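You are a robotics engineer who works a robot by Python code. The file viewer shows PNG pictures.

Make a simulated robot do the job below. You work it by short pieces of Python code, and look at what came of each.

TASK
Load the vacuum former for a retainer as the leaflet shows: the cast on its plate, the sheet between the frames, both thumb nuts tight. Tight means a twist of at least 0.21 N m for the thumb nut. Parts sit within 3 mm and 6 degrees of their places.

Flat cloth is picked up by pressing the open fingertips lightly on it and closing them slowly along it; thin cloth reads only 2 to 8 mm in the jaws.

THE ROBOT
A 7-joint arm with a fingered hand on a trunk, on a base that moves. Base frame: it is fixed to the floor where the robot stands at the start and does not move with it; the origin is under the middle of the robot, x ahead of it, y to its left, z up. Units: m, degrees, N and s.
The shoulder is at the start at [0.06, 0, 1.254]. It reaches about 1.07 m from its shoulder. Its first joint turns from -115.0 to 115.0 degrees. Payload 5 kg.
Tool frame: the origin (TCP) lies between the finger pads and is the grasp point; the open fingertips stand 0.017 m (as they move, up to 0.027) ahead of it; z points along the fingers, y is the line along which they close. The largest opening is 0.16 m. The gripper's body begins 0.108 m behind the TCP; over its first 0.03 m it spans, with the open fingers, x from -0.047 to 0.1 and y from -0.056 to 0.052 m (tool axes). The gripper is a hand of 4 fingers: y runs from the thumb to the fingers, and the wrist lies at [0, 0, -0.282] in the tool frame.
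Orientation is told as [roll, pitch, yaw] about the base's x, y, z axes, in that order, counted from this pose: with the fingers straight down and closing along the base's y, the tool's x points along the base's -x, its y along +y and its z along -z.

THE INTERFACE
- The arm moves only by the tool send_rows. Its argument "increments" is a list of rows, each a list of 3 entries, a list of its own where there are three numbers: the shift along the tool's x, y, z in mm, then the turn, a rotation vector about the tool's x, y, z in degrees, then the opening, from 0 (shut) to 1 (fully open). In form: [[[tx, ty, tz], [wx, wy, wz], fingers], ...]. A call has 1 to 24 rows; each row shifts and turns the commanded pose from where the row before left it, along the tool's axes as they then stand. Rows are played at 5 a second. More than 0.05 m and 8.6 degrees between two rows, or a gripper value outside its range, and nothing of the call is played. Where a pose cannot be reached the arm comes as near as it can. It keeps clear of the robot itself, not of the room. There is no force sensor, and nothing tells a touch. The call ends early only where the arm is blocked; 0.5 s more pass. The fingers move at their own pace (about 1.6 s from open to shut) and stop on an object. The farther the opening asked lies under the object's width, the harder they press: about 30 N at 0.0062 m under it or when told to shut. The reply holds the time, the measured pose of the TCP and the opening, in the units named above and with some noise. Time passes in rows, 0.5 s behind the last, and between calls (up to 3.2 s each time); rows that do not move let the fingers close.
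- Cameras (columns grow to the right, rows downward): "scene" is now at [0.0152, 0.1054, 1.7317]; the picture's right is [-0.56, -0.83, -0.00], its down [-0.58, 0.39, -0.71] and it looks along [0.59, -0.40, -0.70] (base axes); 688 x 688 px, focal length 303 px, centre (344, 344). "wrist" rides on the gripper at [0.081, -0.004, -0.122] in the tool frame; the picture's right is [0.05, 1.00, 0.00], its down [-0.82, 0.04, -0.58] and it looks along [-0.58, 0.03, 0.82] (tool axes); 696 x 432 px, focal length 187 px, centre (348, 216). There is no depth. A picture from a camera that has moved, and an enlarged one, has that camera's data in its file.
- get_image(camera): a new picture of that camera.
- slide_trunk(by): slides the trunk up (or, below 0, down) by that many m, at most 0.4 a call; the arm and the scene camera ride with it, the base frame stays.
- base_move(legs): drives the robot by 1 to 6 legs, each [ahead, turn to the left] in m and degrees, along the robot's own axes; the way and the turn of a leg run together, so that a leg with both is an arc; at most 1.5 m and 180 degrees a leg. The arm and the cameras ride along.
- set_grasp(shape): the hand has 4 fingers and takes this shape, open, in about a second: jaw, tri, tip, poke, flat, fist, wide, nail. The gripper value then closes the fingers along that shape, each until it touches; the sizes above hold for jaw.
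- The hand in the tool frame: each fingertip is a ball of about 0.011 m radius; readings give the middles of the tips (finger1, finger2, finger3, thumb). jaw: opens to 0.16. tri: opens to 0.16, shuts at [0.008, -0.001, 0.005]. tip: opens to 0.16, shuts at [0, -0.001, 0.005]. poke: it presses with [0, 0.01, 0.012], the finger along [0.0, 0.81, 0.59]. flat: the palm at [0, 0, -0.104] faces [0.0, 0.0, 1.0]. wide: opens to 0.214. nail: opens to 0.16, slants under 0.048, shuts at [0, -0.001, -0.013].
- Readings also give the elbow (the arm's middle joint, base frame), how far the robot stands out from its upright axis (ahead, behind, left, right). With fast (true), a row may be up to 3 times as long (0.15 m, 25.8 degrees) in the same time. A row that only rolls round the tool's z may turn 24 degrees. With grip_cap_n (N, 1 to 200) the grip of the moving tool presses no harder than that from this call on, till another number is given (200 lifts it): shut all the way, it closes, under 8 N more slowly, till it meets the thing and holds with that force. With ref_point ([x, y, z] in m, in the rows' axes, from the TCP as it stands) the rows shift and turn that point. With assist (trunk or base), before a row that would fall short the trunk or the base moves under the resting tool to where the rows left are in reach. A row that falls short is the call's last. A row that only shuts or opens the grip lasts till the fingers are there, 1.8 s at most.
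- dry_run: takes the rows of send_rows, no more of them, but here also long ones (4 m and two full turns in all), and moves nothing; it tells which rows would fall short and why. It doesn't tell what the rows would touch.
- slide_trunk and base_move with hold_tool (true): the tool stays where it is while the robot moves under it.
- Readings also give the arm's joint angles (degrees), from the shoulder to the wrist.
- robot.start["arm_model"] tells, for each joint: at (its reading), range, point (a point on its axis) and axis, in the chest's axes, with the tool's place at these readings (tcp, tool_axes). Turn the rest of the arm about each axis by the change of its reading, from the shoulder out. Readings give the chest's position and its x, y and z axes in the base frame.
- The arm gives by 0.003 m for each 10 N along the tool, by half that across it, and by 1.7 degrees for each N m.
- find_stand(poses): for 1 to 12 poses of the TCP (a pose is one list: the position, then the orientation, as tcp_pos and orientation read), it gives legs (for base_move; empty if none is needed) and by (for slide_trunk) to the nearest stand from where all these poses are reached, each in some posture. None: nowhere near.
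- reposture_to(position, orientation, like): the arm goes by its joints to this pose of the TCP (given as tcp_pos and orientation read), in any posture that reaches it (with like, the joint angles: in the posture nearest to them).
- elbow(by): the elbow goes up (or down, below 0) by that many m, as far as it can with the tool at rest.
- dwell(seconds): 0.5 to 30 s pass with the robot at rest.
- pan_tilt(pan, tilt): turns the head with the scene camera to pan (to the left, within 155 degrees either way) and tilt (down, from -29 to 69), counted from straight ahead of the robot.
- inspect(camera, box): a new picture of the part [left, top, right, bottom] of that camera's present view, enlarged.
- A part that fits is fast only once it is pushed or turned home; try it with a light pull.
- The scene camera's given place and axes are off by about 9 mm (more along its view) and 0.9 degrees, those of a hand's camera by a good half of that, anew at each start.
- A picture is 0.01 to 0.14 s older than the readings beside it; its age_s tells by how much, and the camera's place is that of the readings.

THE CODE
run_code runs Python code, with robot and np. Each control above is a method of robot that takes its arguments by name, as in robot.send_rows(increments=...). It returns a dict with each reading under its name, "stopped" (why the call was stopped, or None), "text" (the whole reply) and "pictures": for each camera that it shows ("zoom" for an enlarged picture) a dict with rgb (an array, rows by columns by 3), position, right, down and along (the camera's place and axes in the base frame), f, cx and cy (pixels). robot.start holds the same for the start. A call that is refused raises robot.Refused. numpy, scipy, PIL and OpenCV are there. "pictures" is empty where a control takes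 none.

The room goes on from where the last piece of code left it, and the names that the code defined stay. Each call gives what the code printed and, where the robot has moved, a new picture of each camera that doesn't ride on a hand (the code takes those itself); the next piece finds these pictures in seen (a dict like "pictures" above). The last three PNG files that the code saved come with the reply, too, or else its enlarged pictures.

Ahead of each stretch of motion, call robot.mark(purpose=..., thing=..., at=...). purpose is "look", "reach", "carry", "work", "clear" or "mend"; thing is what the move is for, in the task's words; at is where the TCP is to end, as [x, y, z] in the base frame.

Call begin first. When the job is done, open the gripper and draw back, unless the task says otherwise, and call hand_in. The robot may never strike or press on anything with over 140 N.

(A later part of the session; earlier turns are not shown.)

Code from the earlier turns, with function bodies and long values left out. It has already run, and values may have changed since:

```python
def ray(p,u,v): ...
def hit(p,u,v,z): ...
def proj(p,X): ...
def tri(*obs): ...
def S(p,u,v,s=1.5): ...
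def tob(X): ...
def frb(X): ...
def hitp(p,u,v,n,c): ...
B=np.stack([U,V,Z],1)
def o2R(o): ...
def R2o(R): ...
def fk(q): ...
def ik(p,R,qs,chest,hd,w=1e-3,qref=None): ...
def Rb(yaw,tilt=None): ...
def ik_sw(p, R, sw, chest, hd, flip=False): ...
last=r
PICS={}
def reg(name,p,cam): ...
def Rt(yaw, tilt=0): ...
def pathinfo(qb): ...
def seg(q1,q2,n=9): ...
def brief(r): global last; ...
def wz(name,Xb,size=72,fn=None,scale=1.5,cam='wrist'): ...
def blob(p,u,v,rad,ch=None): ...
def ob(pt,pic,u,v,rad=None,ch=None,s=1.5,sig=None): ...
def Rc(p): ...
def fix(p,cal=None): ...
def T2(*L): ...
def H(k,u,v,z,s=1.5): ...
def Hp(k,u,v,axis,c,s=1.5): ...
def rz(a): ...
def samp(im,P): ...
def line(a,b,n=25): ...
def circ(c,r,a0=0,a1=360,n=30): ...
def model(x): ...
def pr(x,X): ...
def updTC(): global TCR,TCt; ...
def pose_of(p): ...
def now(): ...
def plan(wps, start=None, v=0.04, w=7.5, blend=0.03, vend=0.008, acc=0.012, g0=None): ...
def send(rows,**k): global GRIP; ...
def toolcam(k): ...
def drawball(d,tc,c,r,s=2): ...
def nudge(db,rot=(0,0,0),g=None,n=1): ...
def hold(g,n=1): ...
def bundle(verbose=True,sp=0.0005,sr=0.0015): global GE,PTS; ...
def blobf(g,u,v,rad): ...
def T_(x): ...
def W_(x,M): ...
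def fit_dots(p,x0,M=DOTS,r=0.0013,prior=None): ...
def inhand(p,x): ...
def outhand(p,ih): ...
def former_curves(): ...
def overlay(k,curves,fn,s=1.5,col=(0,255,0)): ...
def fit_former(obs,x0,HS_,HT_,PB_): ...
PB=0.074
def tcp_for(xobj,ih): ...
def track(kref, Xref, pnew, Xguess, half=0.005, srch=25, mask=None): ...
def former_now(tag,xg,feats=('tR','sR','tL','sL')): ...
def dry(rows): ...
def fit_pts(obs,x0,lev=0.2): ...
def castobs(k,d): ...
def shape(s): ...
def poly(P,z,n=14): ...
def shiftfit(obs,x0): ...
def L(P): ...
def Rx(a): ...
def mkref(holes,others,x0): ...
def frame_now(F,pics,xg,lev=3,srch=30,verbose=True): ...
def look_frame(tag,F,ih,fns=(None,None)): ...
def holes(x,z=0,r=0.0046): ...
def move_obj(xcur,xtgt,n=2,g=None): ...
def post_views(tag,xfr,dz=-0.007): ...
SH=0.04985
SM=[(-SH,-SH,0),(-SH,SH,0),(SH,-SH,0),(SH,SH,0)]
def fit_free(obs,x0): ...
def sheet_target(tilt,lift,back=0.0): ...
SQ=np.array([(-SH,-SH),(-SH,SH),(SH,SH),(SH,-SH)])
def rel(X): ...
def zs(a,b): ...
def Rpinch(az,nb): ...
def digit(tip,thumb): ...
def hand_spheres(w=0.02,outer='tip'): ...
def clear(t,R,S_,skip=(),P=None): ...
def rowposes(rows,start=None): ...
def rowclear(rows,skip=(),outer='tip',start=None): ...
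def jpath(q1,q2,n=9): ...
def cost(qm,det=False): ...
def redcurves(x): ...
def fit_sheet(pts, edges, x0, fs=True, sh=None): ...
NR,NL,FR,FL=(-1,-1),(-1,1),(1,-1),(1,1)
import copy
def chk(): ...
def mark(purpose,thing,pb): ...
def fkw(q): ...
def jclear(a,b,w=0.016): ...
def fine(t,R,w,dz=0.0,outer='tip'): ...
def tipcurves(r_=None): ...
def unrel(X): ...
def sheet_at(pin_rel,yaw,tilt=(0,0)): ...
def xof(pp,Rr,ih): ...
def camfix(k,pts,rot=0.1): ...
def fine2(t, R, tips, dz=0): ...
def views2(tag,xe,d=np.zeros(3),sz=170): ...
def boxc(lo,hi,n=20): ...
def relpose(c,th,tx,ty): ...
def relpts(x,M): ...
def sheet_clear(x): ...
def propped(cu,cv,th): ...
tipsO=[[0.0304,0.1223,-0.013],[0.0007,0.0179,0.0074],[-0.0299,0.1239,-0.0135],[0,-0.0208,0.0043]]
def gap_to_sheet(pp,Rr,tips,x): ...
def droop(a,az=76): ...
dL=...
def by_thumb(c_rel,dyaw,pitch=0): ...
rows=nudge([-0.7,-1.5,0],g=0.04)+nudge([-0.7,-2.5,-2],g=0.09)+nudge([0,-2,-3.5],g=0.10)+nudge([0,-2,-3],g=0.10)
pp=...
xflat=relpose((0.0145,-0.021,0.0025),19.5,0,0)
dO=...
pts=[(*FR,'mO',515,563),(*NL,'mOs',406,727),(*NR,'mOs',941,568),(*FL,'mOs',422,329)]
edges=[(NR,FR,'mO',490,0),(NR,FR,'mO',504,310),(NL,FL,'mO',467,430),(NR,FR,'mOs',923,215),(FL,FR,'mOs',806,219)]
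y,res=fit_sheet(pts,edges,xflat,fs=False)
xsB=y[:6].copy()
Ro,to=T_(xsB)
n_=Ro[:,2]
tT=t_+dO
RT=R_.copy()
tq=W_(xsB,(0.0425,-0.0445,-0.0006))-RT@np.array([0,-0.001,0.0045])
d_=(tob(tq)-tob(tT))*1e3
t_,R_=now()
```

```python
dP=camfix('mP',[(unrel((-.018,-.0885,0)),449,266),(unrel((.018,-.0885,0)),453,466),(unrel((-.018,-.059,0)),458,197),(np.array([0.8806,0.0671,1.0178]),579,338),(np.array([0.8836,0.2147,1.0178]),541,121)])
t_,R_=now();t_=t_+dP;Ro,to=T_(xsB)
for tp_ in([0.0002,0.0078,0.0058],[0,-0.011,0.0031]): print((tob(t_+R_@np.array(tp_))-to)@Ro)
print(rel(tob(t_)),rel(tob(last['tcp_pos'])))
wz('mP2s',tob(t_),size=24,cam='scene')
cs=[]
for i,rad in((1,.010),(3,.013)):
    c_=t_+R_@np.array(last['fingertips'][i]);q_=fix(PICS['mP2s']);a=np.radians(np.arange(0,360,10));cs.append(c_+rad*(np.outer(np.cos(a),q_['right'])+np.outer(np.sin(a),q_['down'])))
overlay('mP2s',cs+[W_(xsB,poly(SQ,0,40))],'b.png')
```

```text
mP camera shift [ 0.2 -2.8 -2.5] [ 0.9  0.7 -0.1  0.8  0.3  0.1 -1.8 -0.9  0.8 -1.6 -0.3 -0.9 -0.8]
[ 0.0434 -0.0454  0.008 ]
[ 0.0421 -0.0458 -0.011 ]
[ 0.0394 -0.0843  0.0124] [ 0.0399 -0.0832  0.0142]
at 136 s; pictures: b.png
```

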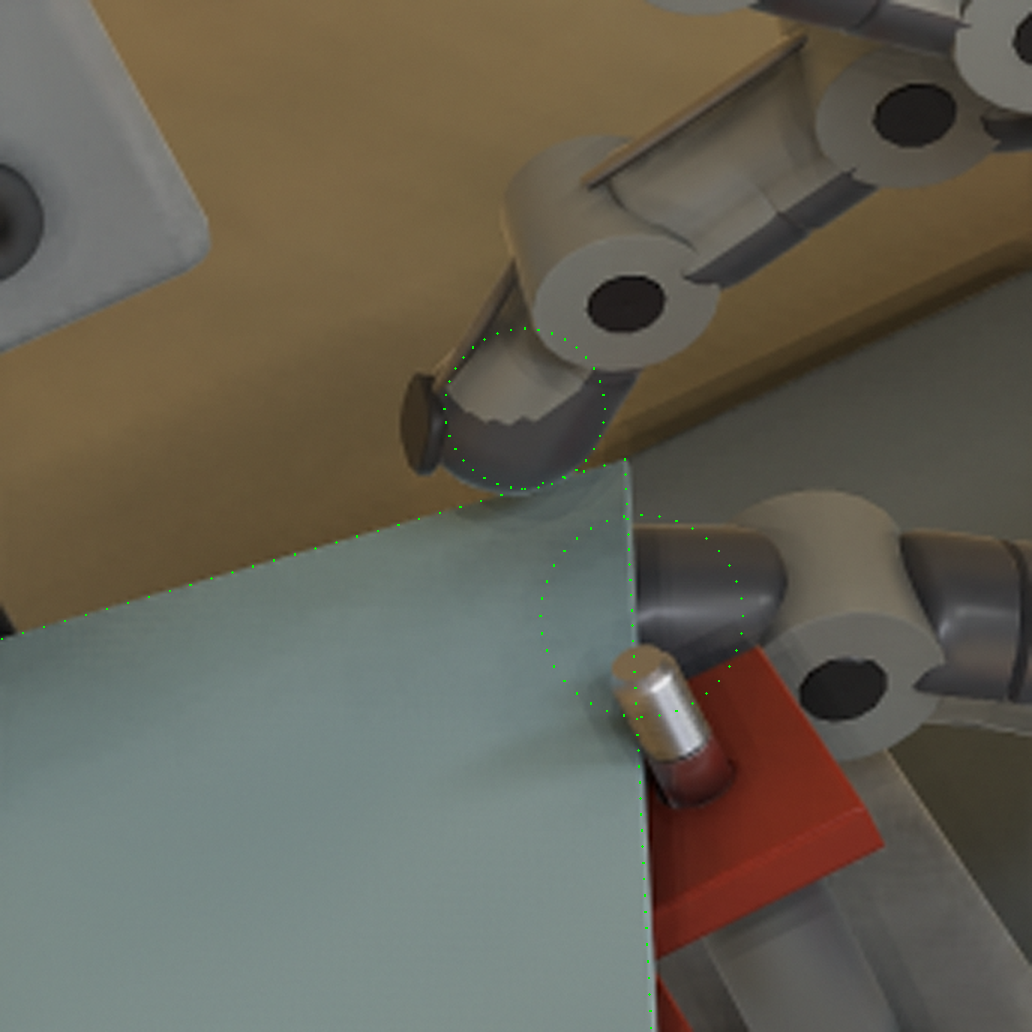

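```python
r=send(nudge([-0.3,0.6,0.5],g=0.1)+hold(0.0,4),grip_cap_n=8)
views2('mQ',xsB,dP)
```

```text
t 137.4 tcp_b [0.9204 0.0581 1.0117] ori [92.0, 0.2, -31.4] w 0.0 q [22.8, 84.5, 27.1, 45.5, -85.6, -105.9, 89.1] elb [ 0.53 -0.16  1.2 ] chz 1.195 stop None
 actual [0.9211 0.0592 1.0118] [ 92.     0.18 -10.39] tips [[0.0306, 0.1074, -0.001], [0.0002, 0.0086, 0.006], [-0.0298, 0.1083, -0.0021], [0.0003, -0.0109, 0.0046]]
at 137 s; pictures: scene, a.png, b.png
```

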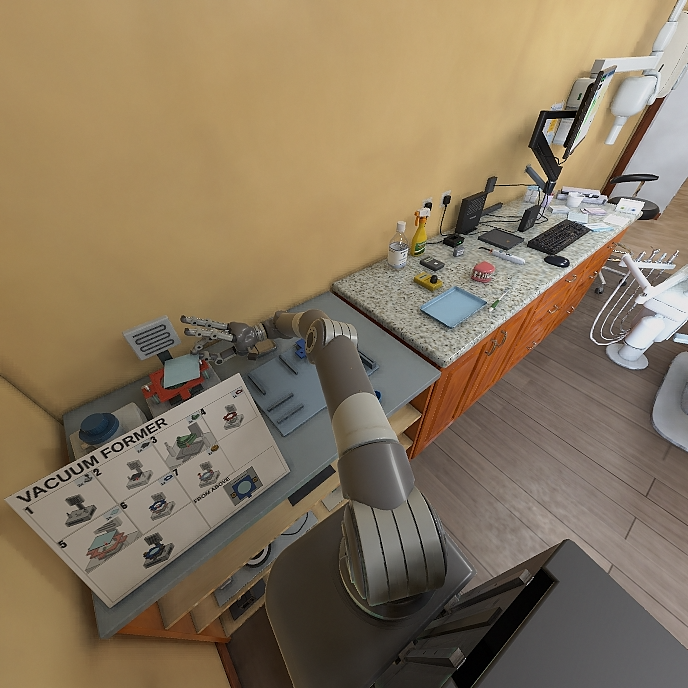

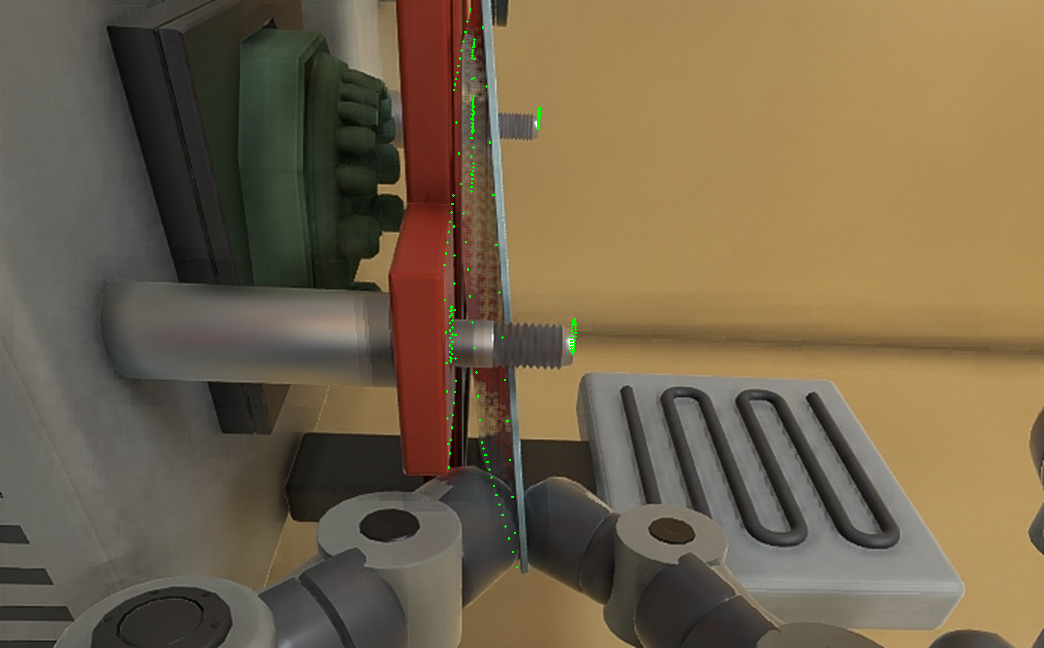

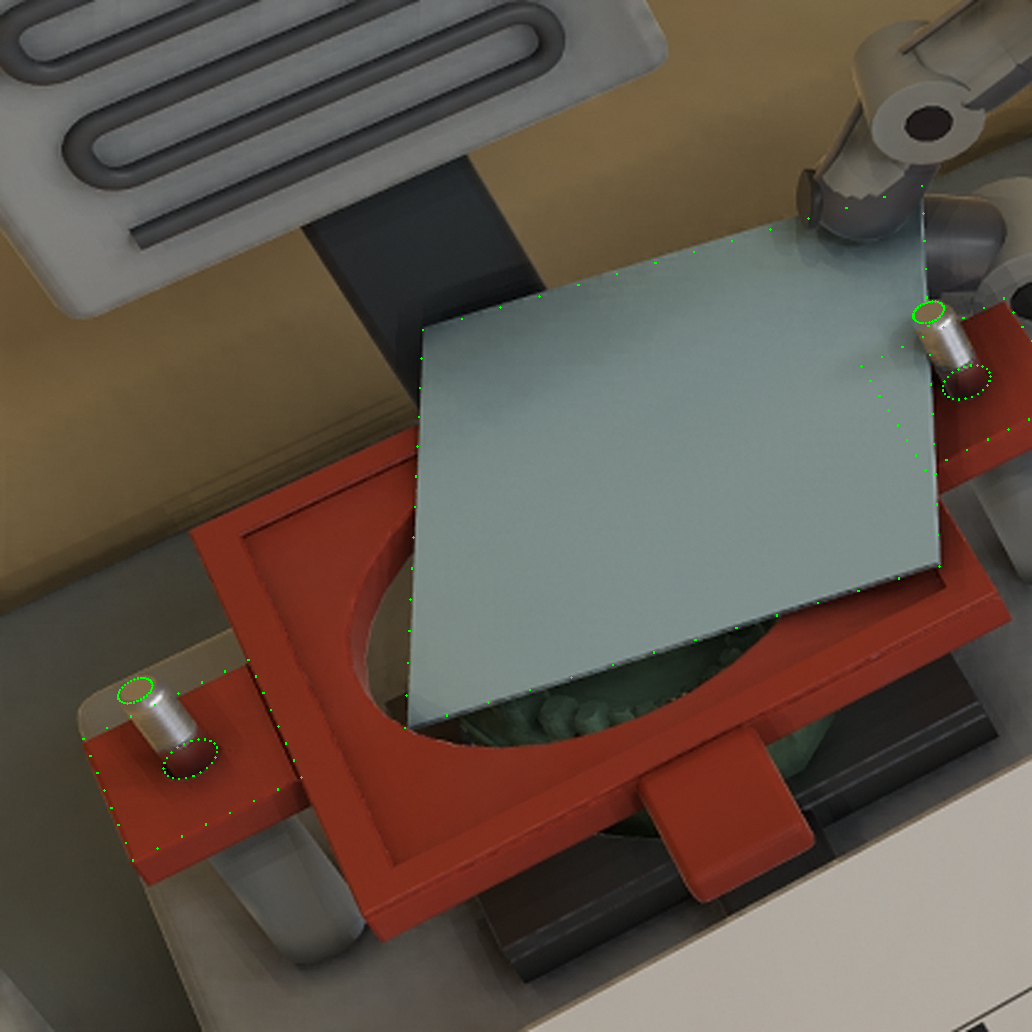

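```python
t_,R_=now();ax=tob(R_[:,2]);print(ax)
mark('mend','sheet',tob(t_)+[0,0,0.005])
r=send(nudge([-0.8,0,5],rot=ax*5.0,n=3))
t_,R_=now();print(rel(tob(t_+dP)))
views2('mR',xsB,dP)
```

```text
[0.1803 0.983  0.035 ]
t 138.4 tcp_b [0.9209 0.0586 1.0161] ori [91.9, 5.1, -31.5] w 0.0 q [23.1, 83.4, 26.9, 46.9, -85.5, -105.3, 93.4] elb [ 0.53 -0.16  1.2 ] chz 1.195 stop None
 actual [0.9192 0.0588 1.0179] [ 91.85   5.1  -10.22] tips [[0.0299, 0.0936, 0.0048], [0.0002, 0.0086, 0.006], [-0.0308, 0.1009, 0.0019], [0.0003, -0.0109, 0.0046]]
[ 0.0385 -0.0843  0.0191]
at 138 s; pictures: scene, a.png, b.png
```

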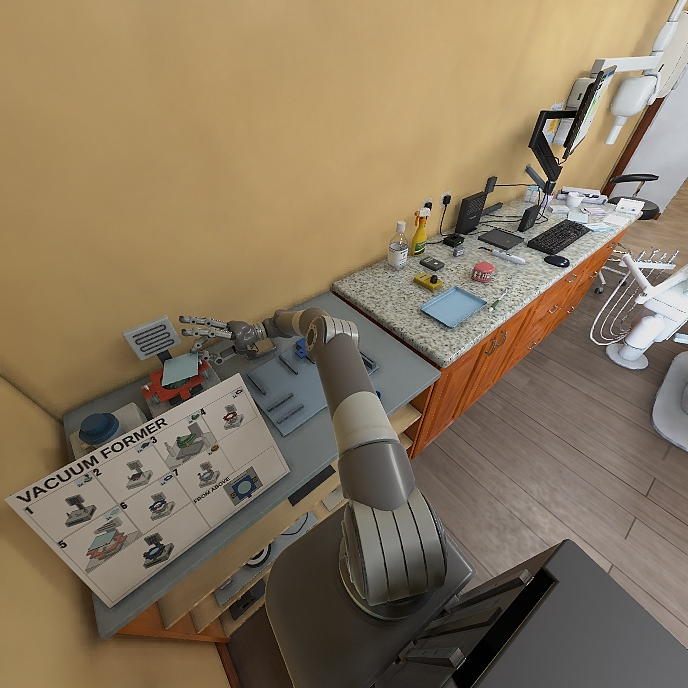

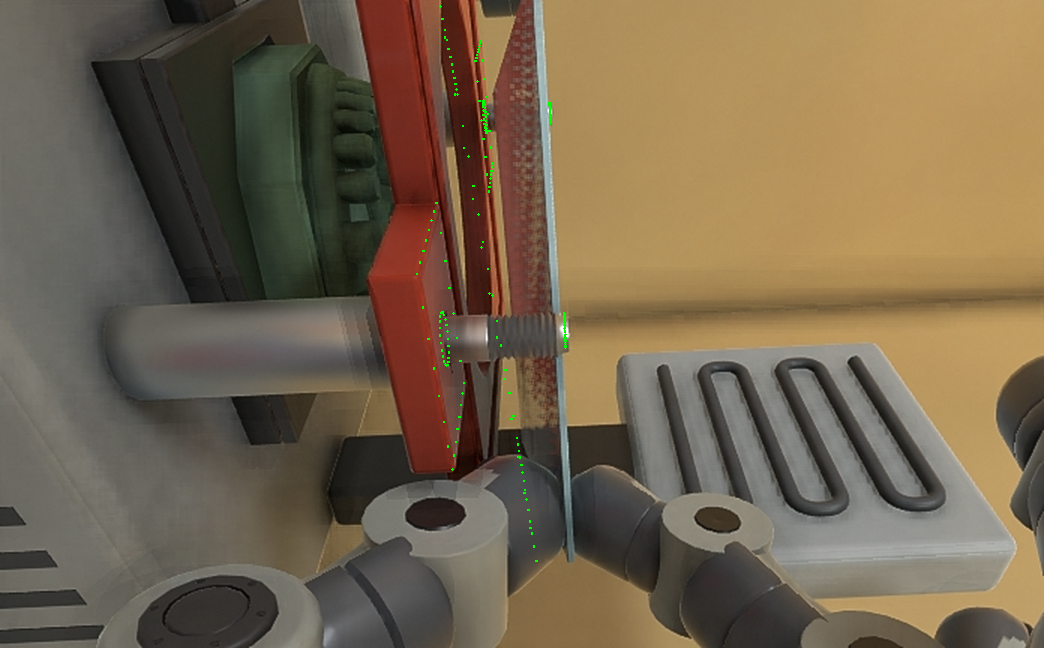

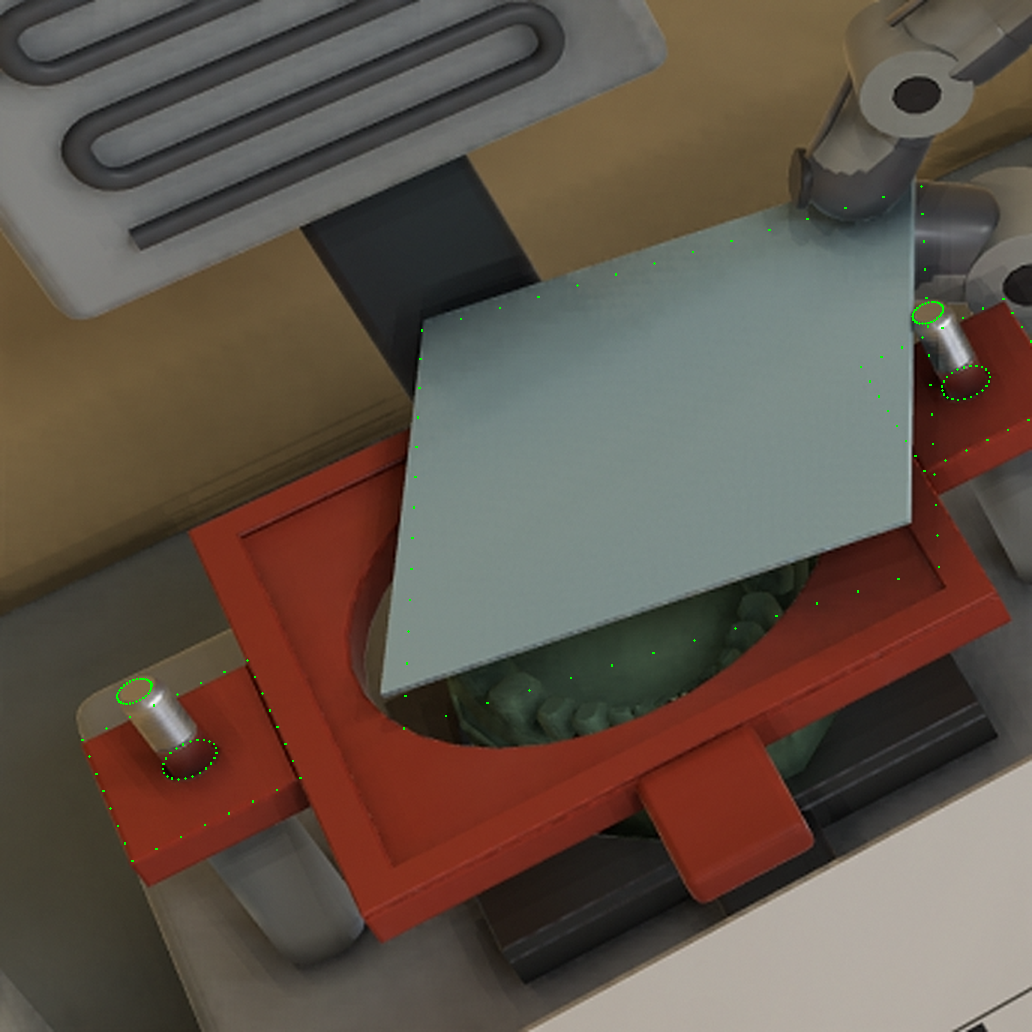

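```python
dR=camfix('mR',[(unrel((-.018,-.0885,0)),416,276),(unrel((.018,-.0885,0)),452,471),(unrel((-.018,-.059,0)),435,205),(np.array([0.8806,0.0671,1.0178]),567,333)])
pts=[(*FR,'mR',575,560),(*NL,'mR',495,86),(*NL,'mRs',380,695),(*NR,'mRs',910,521),(*FL,'mRs',422,321)]
edges=[(NR,FR,'mR',542,0),(NR,NL,'mR',523,0),(NL,FL,'mR',526,430),(NR,FR,'mRs',914,190),(FL,FR,'mRs',790,204)]
y,res=fit_sheet(pts,edges,xsB,fs=False);print(y,res);xsC=y[:6].copy()
print(relpts(xsC,SM).round(4),sheet_clear(xsC));Ro,to=T_(xsC);n_=Ro[:,2];print(n_,np.degrees(np.arccos(n_[2])))
t_,R_=now();tT=t_+dR;RT=R_.copy();ihS=(RT.T@(frb(to)-tT),RT.T@B@Ro)
for i in(1,3): X=tob(tT+RT@np.array(last['fingertips'][i]));print(rel(X),(X-to)@Ro)
print('normal in tool',RT.T@frb(n_))
th=np.array(last['fingertips'][3])
def by_thumb(c_rel,dyaw,pitch=0,roll=0):
    R=B@rz(dyaw)@B.T@RT@Rx(pitch)@rz(roll);return tob(frb(unrel(c_rel))-R@th),R
for dy in(0.5,1.5,2.5):
  for c_ in[(0.039,-0.075,0.003),(0.039,-0.075,-0.008)]:
    tb,Rn=by_thumb(c_,dy,0,-2);x_=xof(frb(tb),Rn,ihS);print(dy,c_,sheet_clear(x_),relpts(x_,SM).round(4).tolist(),fine2(frb(tb),Rn,last['fingertips']))
```

```text
mR camera shift [ 0.3 -2.1 -2.4] [ 0.3  0.1  0.1  1.   1.1 -0.9 -1.6 -0.2 -0.2 -0.7 -0.8]
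[  0.8964   0.118    1.0104  -7.5857   0.4173 -21.7718   0.0499] [-0.8 -2.   2.4  1.3  1.   1.8  0.3 -0.1  1.2 -0.  -1.5  1.8  0.1  0.8
  1.2  0. ]
[[-0.0499 -0.0515  0.0197]
 [-0.0149  0.041   0.0068]
 [ 0.0434 -0.0866  0.0215]
 [ 0.0784  0.0059  0.0085]] {'col': 0.0016, 'heat': 0.0335, 'frame': 0.0056, 'post': 0.0}
[0.0319 0.1275 0.9913] 7.551494499919188
[ 0.04   -0.0781  0.0279] [ 0.0439 -0.0441  0.0074]
[ 0.0381 -0.0786  0.0085] [ 0.0419 -0.0426 -0.012 ]
normal in tool [0.0793 0.9834 0.1629]
0.5 (0.039, -0.075, 0.003) {'col': 0.0014, 'heat': 0.0379, 'frame': -0.0024, 'post': 0.0027} [[-0.0496, -0.0485, 0.0111], [-0.0148, 0.0442, -0.0012], [0.0439, -0.0828, 0.0162], [0.0786, 0.0098, 0.004]] {'body': 0.0031, 'ear': 0.0049, 'post': 0.0196, 'deck': 0.0187, 'heater': 0.0198}
0.5 (0.039, -0.075, -0.008) {'col': 0.0014, 'heat': 0.0483, 'frame': -0.0134, 'post': 0.0027} [[-0.0496, -0.0485, 0.0001], [-0.0148, 0.0442, -0.0122], [0.0439, -0.0828, 0.0052], [0.0786, 0.0098, -0.007]] {'body': 0.003, 'ear': 0.0066, 'post': 0.0196, 'deck': 0.0113, 'heater': 0.0198}
1.5 (0.039, -0.075, 0.003) {'col': 0.0028, 'heat': 0.0382, 'frame': -0.0024, 'post': 0.0021} [[-0.05, -0.05, 0.0111], [-0.0169, 0.0432, -0.0012], [0.044, -0.0828, 0.0162], [0.0772, 0.0105, 0.004]] {'body': 0.0031, 'ear': 0.0051, 'post': 0.0198, 'deck': 0.019, 'heater': 0.0192}
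1.5 (0.039, -0.075, -0.008) {'col': 0.0028, 'heat': 0.0485, 'frame': -0.0134, 'post': 0.0021} [[-0.05, -0.05, 0.0001], [-0.0169, 0.0432, -0.0122], [0.044, -0.0828, 0.0052], [0.0772, 0.0105, -0.007]] {'body': 0.003, 'ear': 0.007, 'post': 0.0198, 'deck': 0.0114, 'heater': 0.0192}
2.5 (0.039, -0.075, 0.003) {'col': 0.0043, 'heat': 0.0384, 'frame': -0.0024, 'post': 0.0014} [[-0.0504, -0.0516, 0.0111], [-0.0189, 0.0422, -0.0012], [0.0442, -0.0827, 0.0162], [0.0757, 0.0111, 0.004]] {'body': 0.0031, 'ear': 0.0053, 'post': 0.0201, 'deck': 0.0193, 'heater': 0.0186}
2.5 (0.039, -0.075, -0.008) {'col': 0.0043, 'heat': 0.0486, 'frame': -0.0134, 'post': 0.0014} [[-0.0504, -0.0516, 0.0001], [-0.0189, 0.0422, -0.0122], [0.0442, -0.0827, 0.0052], [0.0757, 0.0111, -0.007]] {'body': 0.003, 'ear': 0.0074, 'post': 0.0201, 'deck': 0.0115, 'heater': 0.0186}
at 138 s; pictures: none, as the robot has not moved
```

```python
wps=[(*by_thumb((0.0382,-0.074,0.008),1.5),0),(*by_thumb((0.0382,-0.074,0.002),1.5),0)]
rows,tr=plan(wps,start=(tT,RT),v=0.005,w=2.5,vend=0.003,acc=0.003,blend=0.002)
for pp,Rr,g in rowposes(rows,(tT,RT)): print(sheet_clear(xof(pp,Rr,ihS)),fine2(pp,Rr,last['fingertips']))
mark('mend','sheet',tob(pp))
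r=send(rows)
t_,R_=now();print('miss',(tob(t_+dR)-tob(pp)).round(4));xe=xof(t_+dR,R_,ihS)
views2('mS',xe,dR)
```

```text
{'col': 0.0027, 'heat': 0.0339, 'frame': 0.0053, 'post': 0.0011} {'body': 0.0056, 'ear': 0.0038, 'post': 0.0186, 'deck': 0.0232, 'heater': 0.0214}
{'col': 0.0037, 'heat': 0.0354, 'frame': 0.0038, 'post': 0.0027} {'body': 0.0031, 'ear': 0.0041, 'post': 0.0181, 'deck': 0.0209, 'heater': 0.0188}
{'col': 0.0038, 'heat': 0.0376, 'frame': 0.0015, 'post': 0.0028} {'body': 0.0023, 'ear': 0.0041, 'post': 0.0181, 'deck': 0.0192, 'heater': 0.0187}
{'col': 0.0038, 'heat': 0.0398, 'frame': -0.0009, 'post': 0.0028} {'body': 0.002, 'ear': 0.0042, 'post': 0.0181, 'deck': 0.0178, 'heater': 0.0187}
t 139.6 tcp_b [0.9207 0.0608 1.011 ] ori [92.3, 4.9, -29.8] w 0.0 q [22.0, 86.2, 27.8, 42.2, -85.8, -108.2, 96.6] elb [ 0.53 -0.16  1.18] chz 1.195 stop None
 actual [0.9194 0.0634 1.0101] [92.29  4.97 -8.5 ] tips [[0.0299, 0.0936, 0.0048], [0.0002, 0.0086, 0.006], [-0.0295, 0.0996, 0.0031], [0.0003, -0.0109, 0.0046]]
miss [-0.0002  0.     -0.0013]
at 140 s; pictures: scene, a.png, b.png
```

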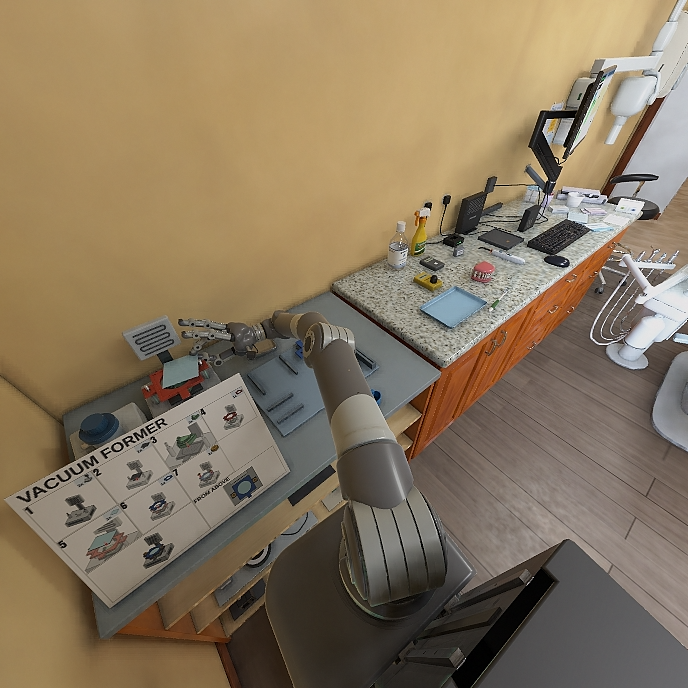

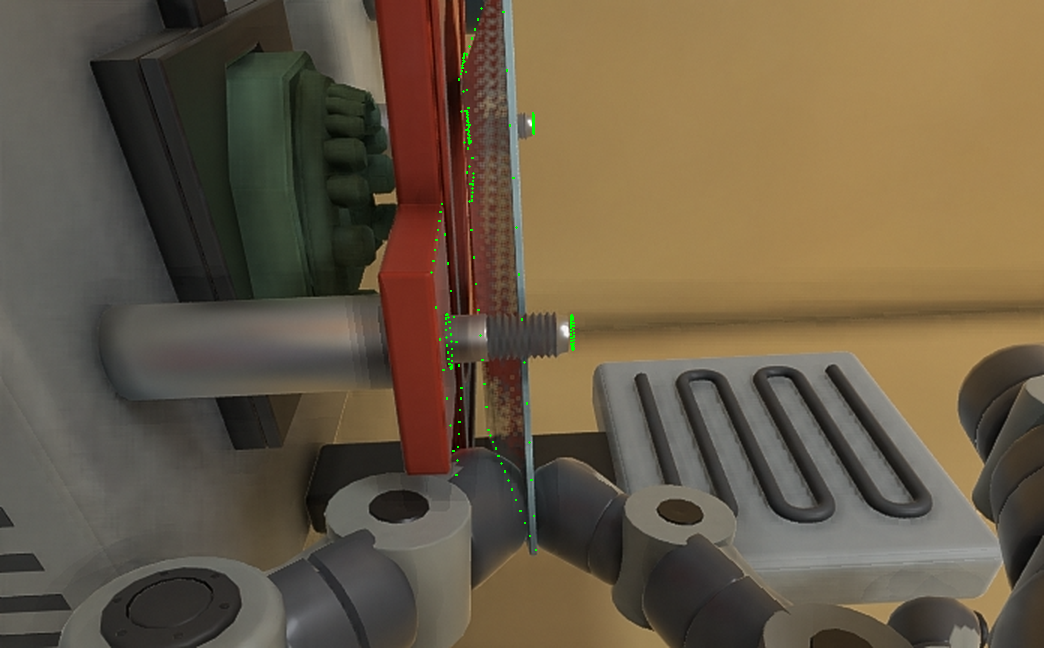

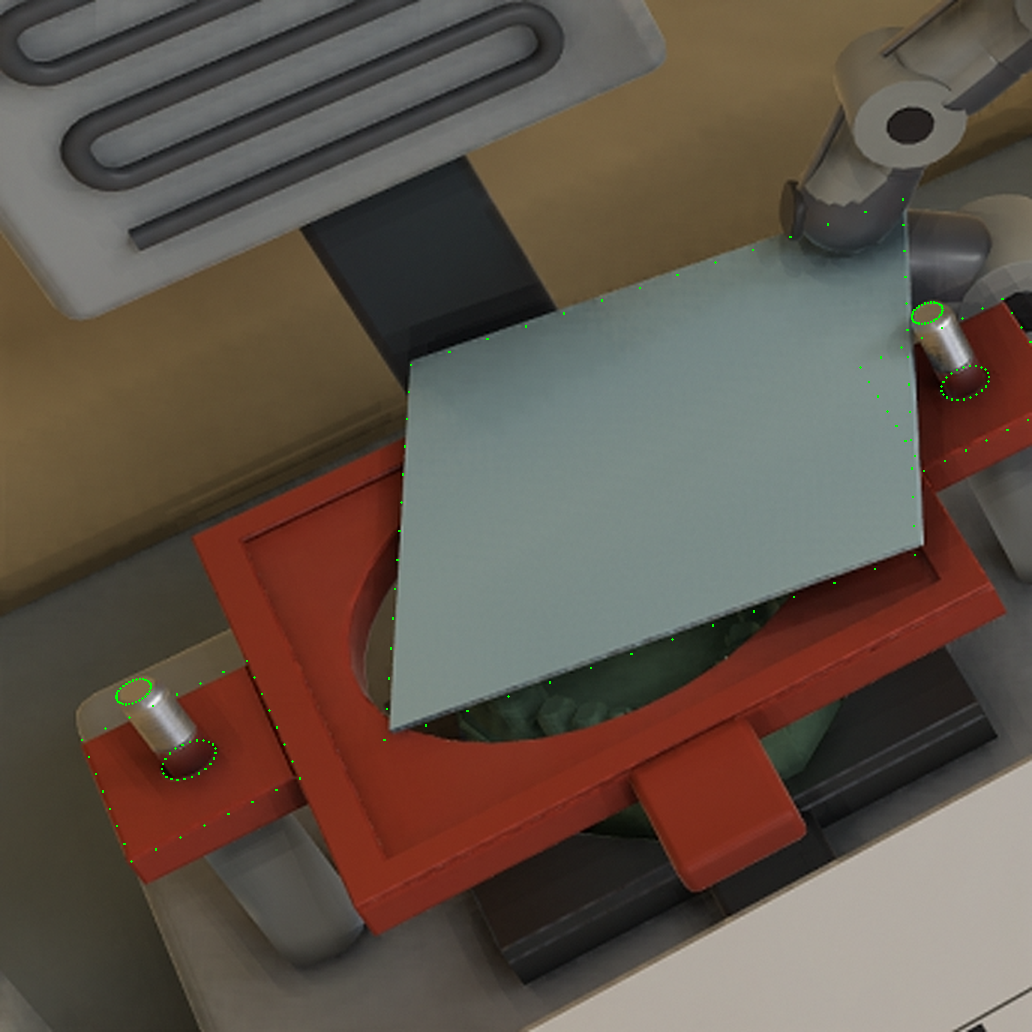

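```python
dS=camfix('mS',[(np.array([0.8806,0.0671,1.0178]),574,332),(np.array([0.8836,0.2147,1.0178]),533,124),(unrel((0,-PB,0.008)),488,338)])
pts=[(*FR,'mS',537,553),(*NL,'mSs',387,730),(*NR,'mSs',922,544),(*FL,'mSs',409,361)]
edges=[(NR,FR,'mS',511,0),(NR,NL,'mS',486,0),(NL,FL,'mS',489,430),(NR,FR,'mSs',906,212),(FL,FR,'mSs',782,237)]
y,res=fit_sheet(pts,edges,xe,fs=False);print(y,res);xsD=y[:6].copy()
print(relpts(xsD,SM).round(4),sheet_clear(xsD),'NL r',np.hypot(*relpts(xsD,[(-SH,SH,0)])[0,:2]))
t_,R_=now();print(rel(tob(t_+dR+R_@th)),rel(tob(t_+dS+R_@th)))
wz('mS2s',unrel((-0.015,0.04,0.0)),size=24,fn='b.png',cam='scene')
```

```text
mS camera shift [ 1.2 -0.7 -1.8] [-3.5  0.5 -0.3 -2.5  3.7  0.9  0.3 -0.4 -0.6]
[  0.8942   0.121    1.0047  -6.4201   0.689  -19.4419   0.0498] [-0.4  2.   0.4  2.  -0.6  1.6  1.1  0.8 -0.7  3.   2.6  0.1  0.1 -0. ]
[[-0.051  -0.0512  0.0137]
 [-0.0198  0.0428  0.0025]
 [ 0.0437 -0.0825  0.0144]
 [ 0.0749  0.0115  0.0032]] {'col': 0.0051, 'heat': 0.0398, 'frame': 0.0013, 'post': 0.0015} NL r 0.04716521874664845
[ 0.038  -0.0739  0.0008] [ 0.0389 -0.0725  0.0014]
at 140 s; pictures: b.png
```

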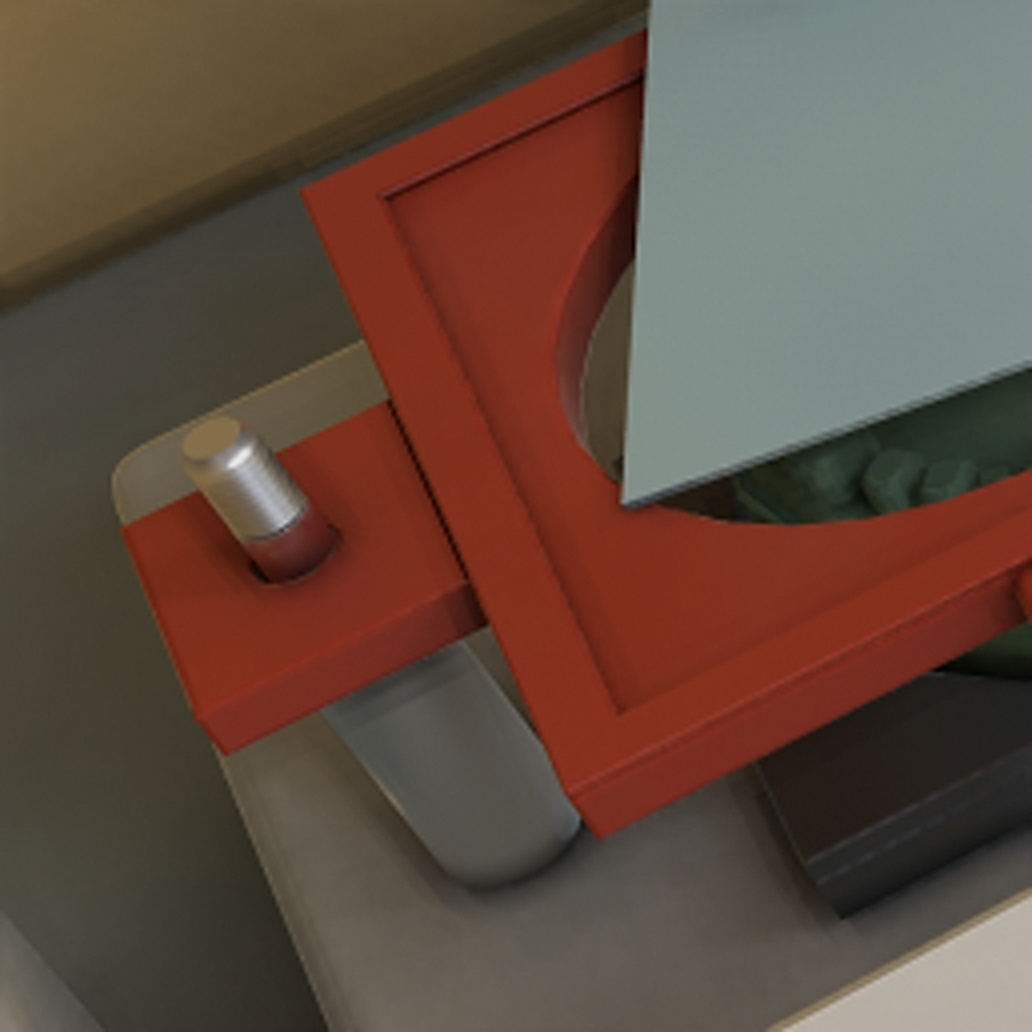

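```python
t_,R_=now();ax=tob(R_[:,2])
mark('mend','sheet',tob(t_)+[0.001,-0.001,-0.009])
r=send(nudge([0.8,-1.0,-2],rot=-ax*1.5)+nudge([0.2,-0.2,-7],rot=-ax*2.0,n=3))
t2,R_=now();print('moved',(tob(t2)-tob(t_)).round(4),rel(tob(t2+dS+R_@th)))
xflat=relpose((0.0128,-0.0195,0.0025),18.3,0,0)
views2('mT',xflat,dS)
```

```text
t 140.8 tcp_b [0.922  0.0611 1.0023] ori [92.3, 1.8, -30.2] w 0.0 q [21.7, 87.5, 27.7, 40.6, -85.6, -108.5, 93.6] elb [ 0.53 -0.16  1.18] chz 1.195 stop None
 actual [0.9211 0.0621 1.004 ] [92.34  1.8  -8.85] tips [[0.0299, 0.0936, 0.0048], [0.0002, 0.0086, 0.006], [-0.0295, 0.0996, 0.0031], [0.0003, -0.0109, 0.0046]]
moved [ 0.0017 -0.0014 -0.0061] [ 0.0413 -0.0739 -0.0048]
at 141 s; pictures: scene, a.png, b.png
```

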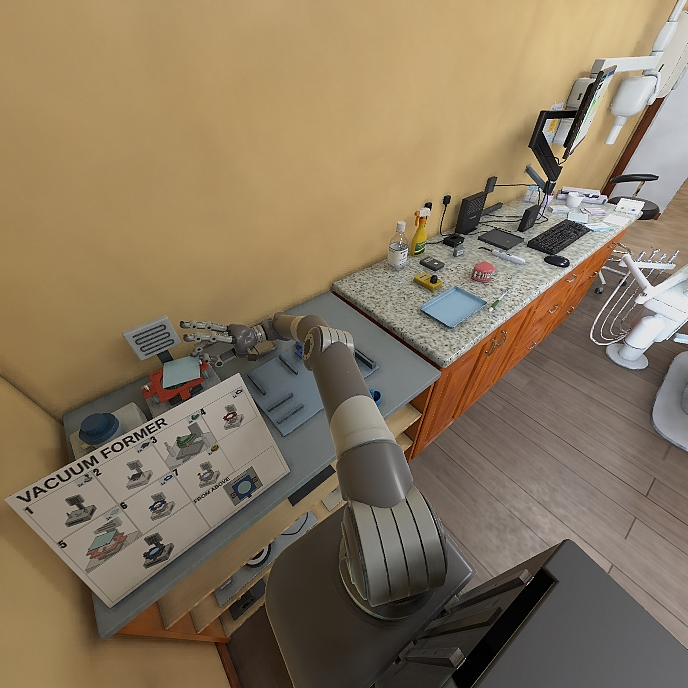

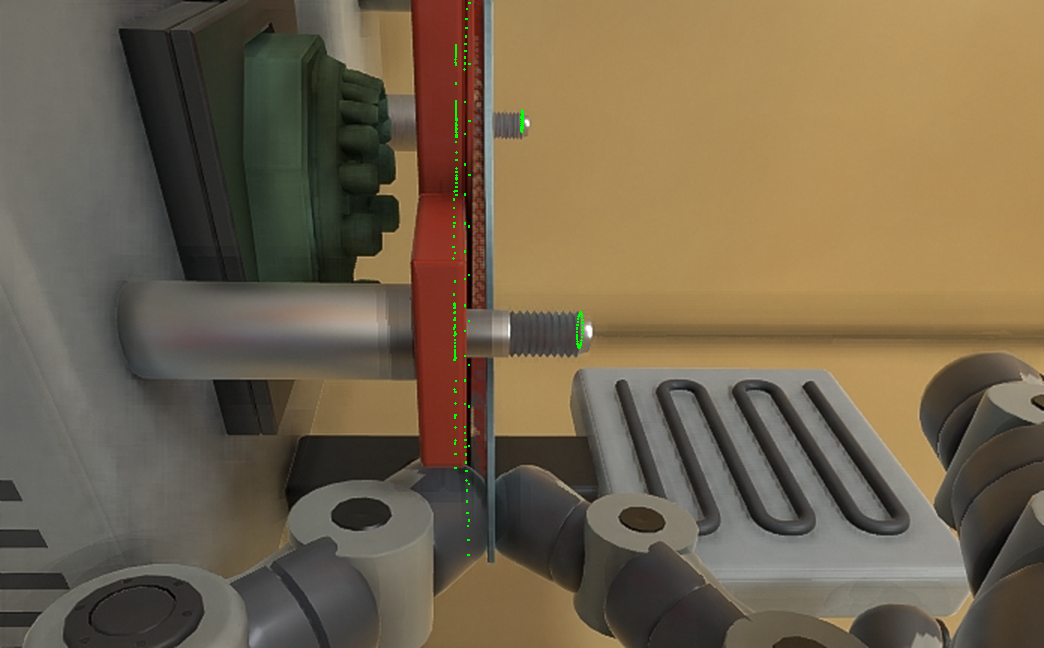

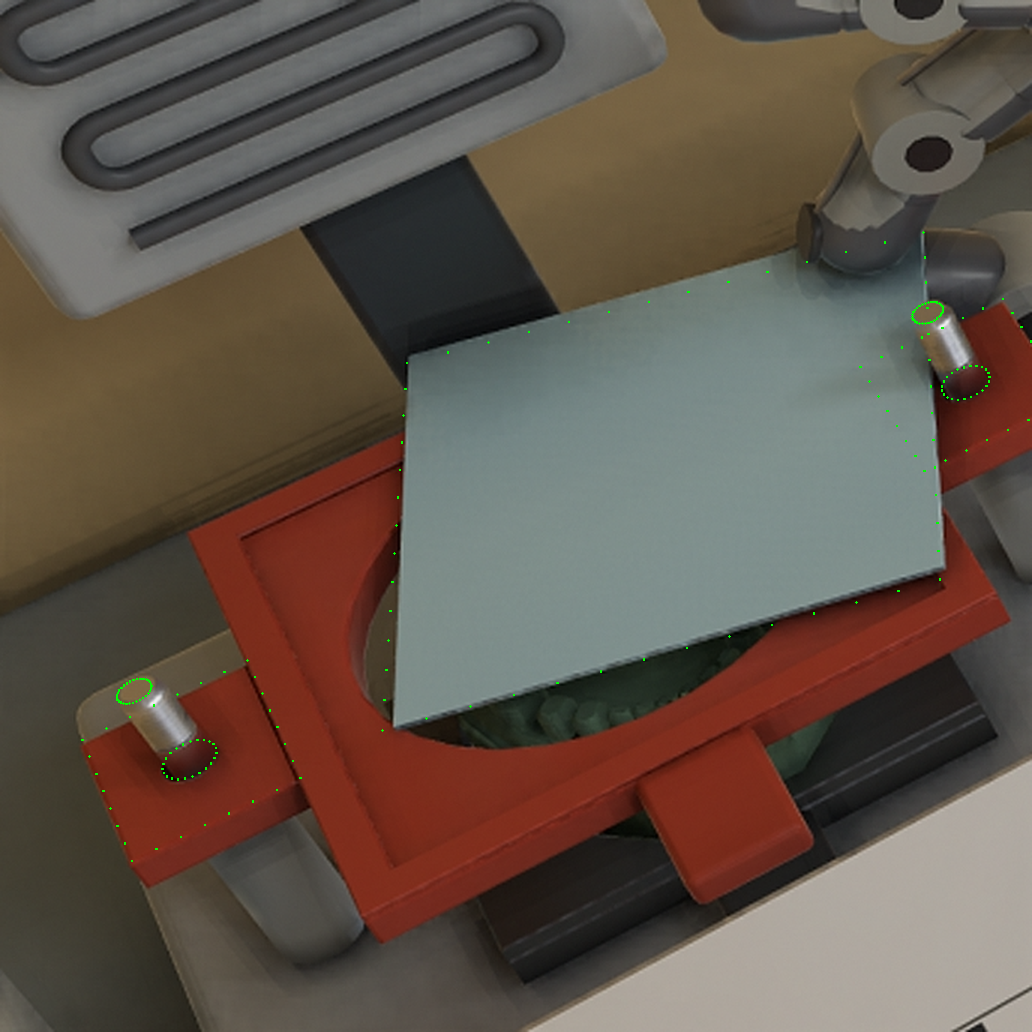

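```python
r=send(nudge([0,0,-1.2],g=0.0)+hold(0.07,1))
views2('mU',xflat,dS)
```

```text
t 142.5 tcp_b [0.9208 0.0609 1.001 ] ori [92.2, 1.8, -30.3] w 0.0099 q [21.6, 87.5, 27.6, 40.8, -85.6, -108.3, 93.4] elb [ 0.53 -0.16  1.18] chz 1.195 stop None
 actual [0.9209 0.0632 1.0013] [92.2   1.84 -8.89] tips [[0.03, 0.1199, -0.0111], [-0.0002, 0.0161, 0.0073], [-0.0305, 0.1203, -0.0112], [-0.0009, -0.0191, 0.0038]]
at 142 s; pictures: scene, a.png, b.png
```

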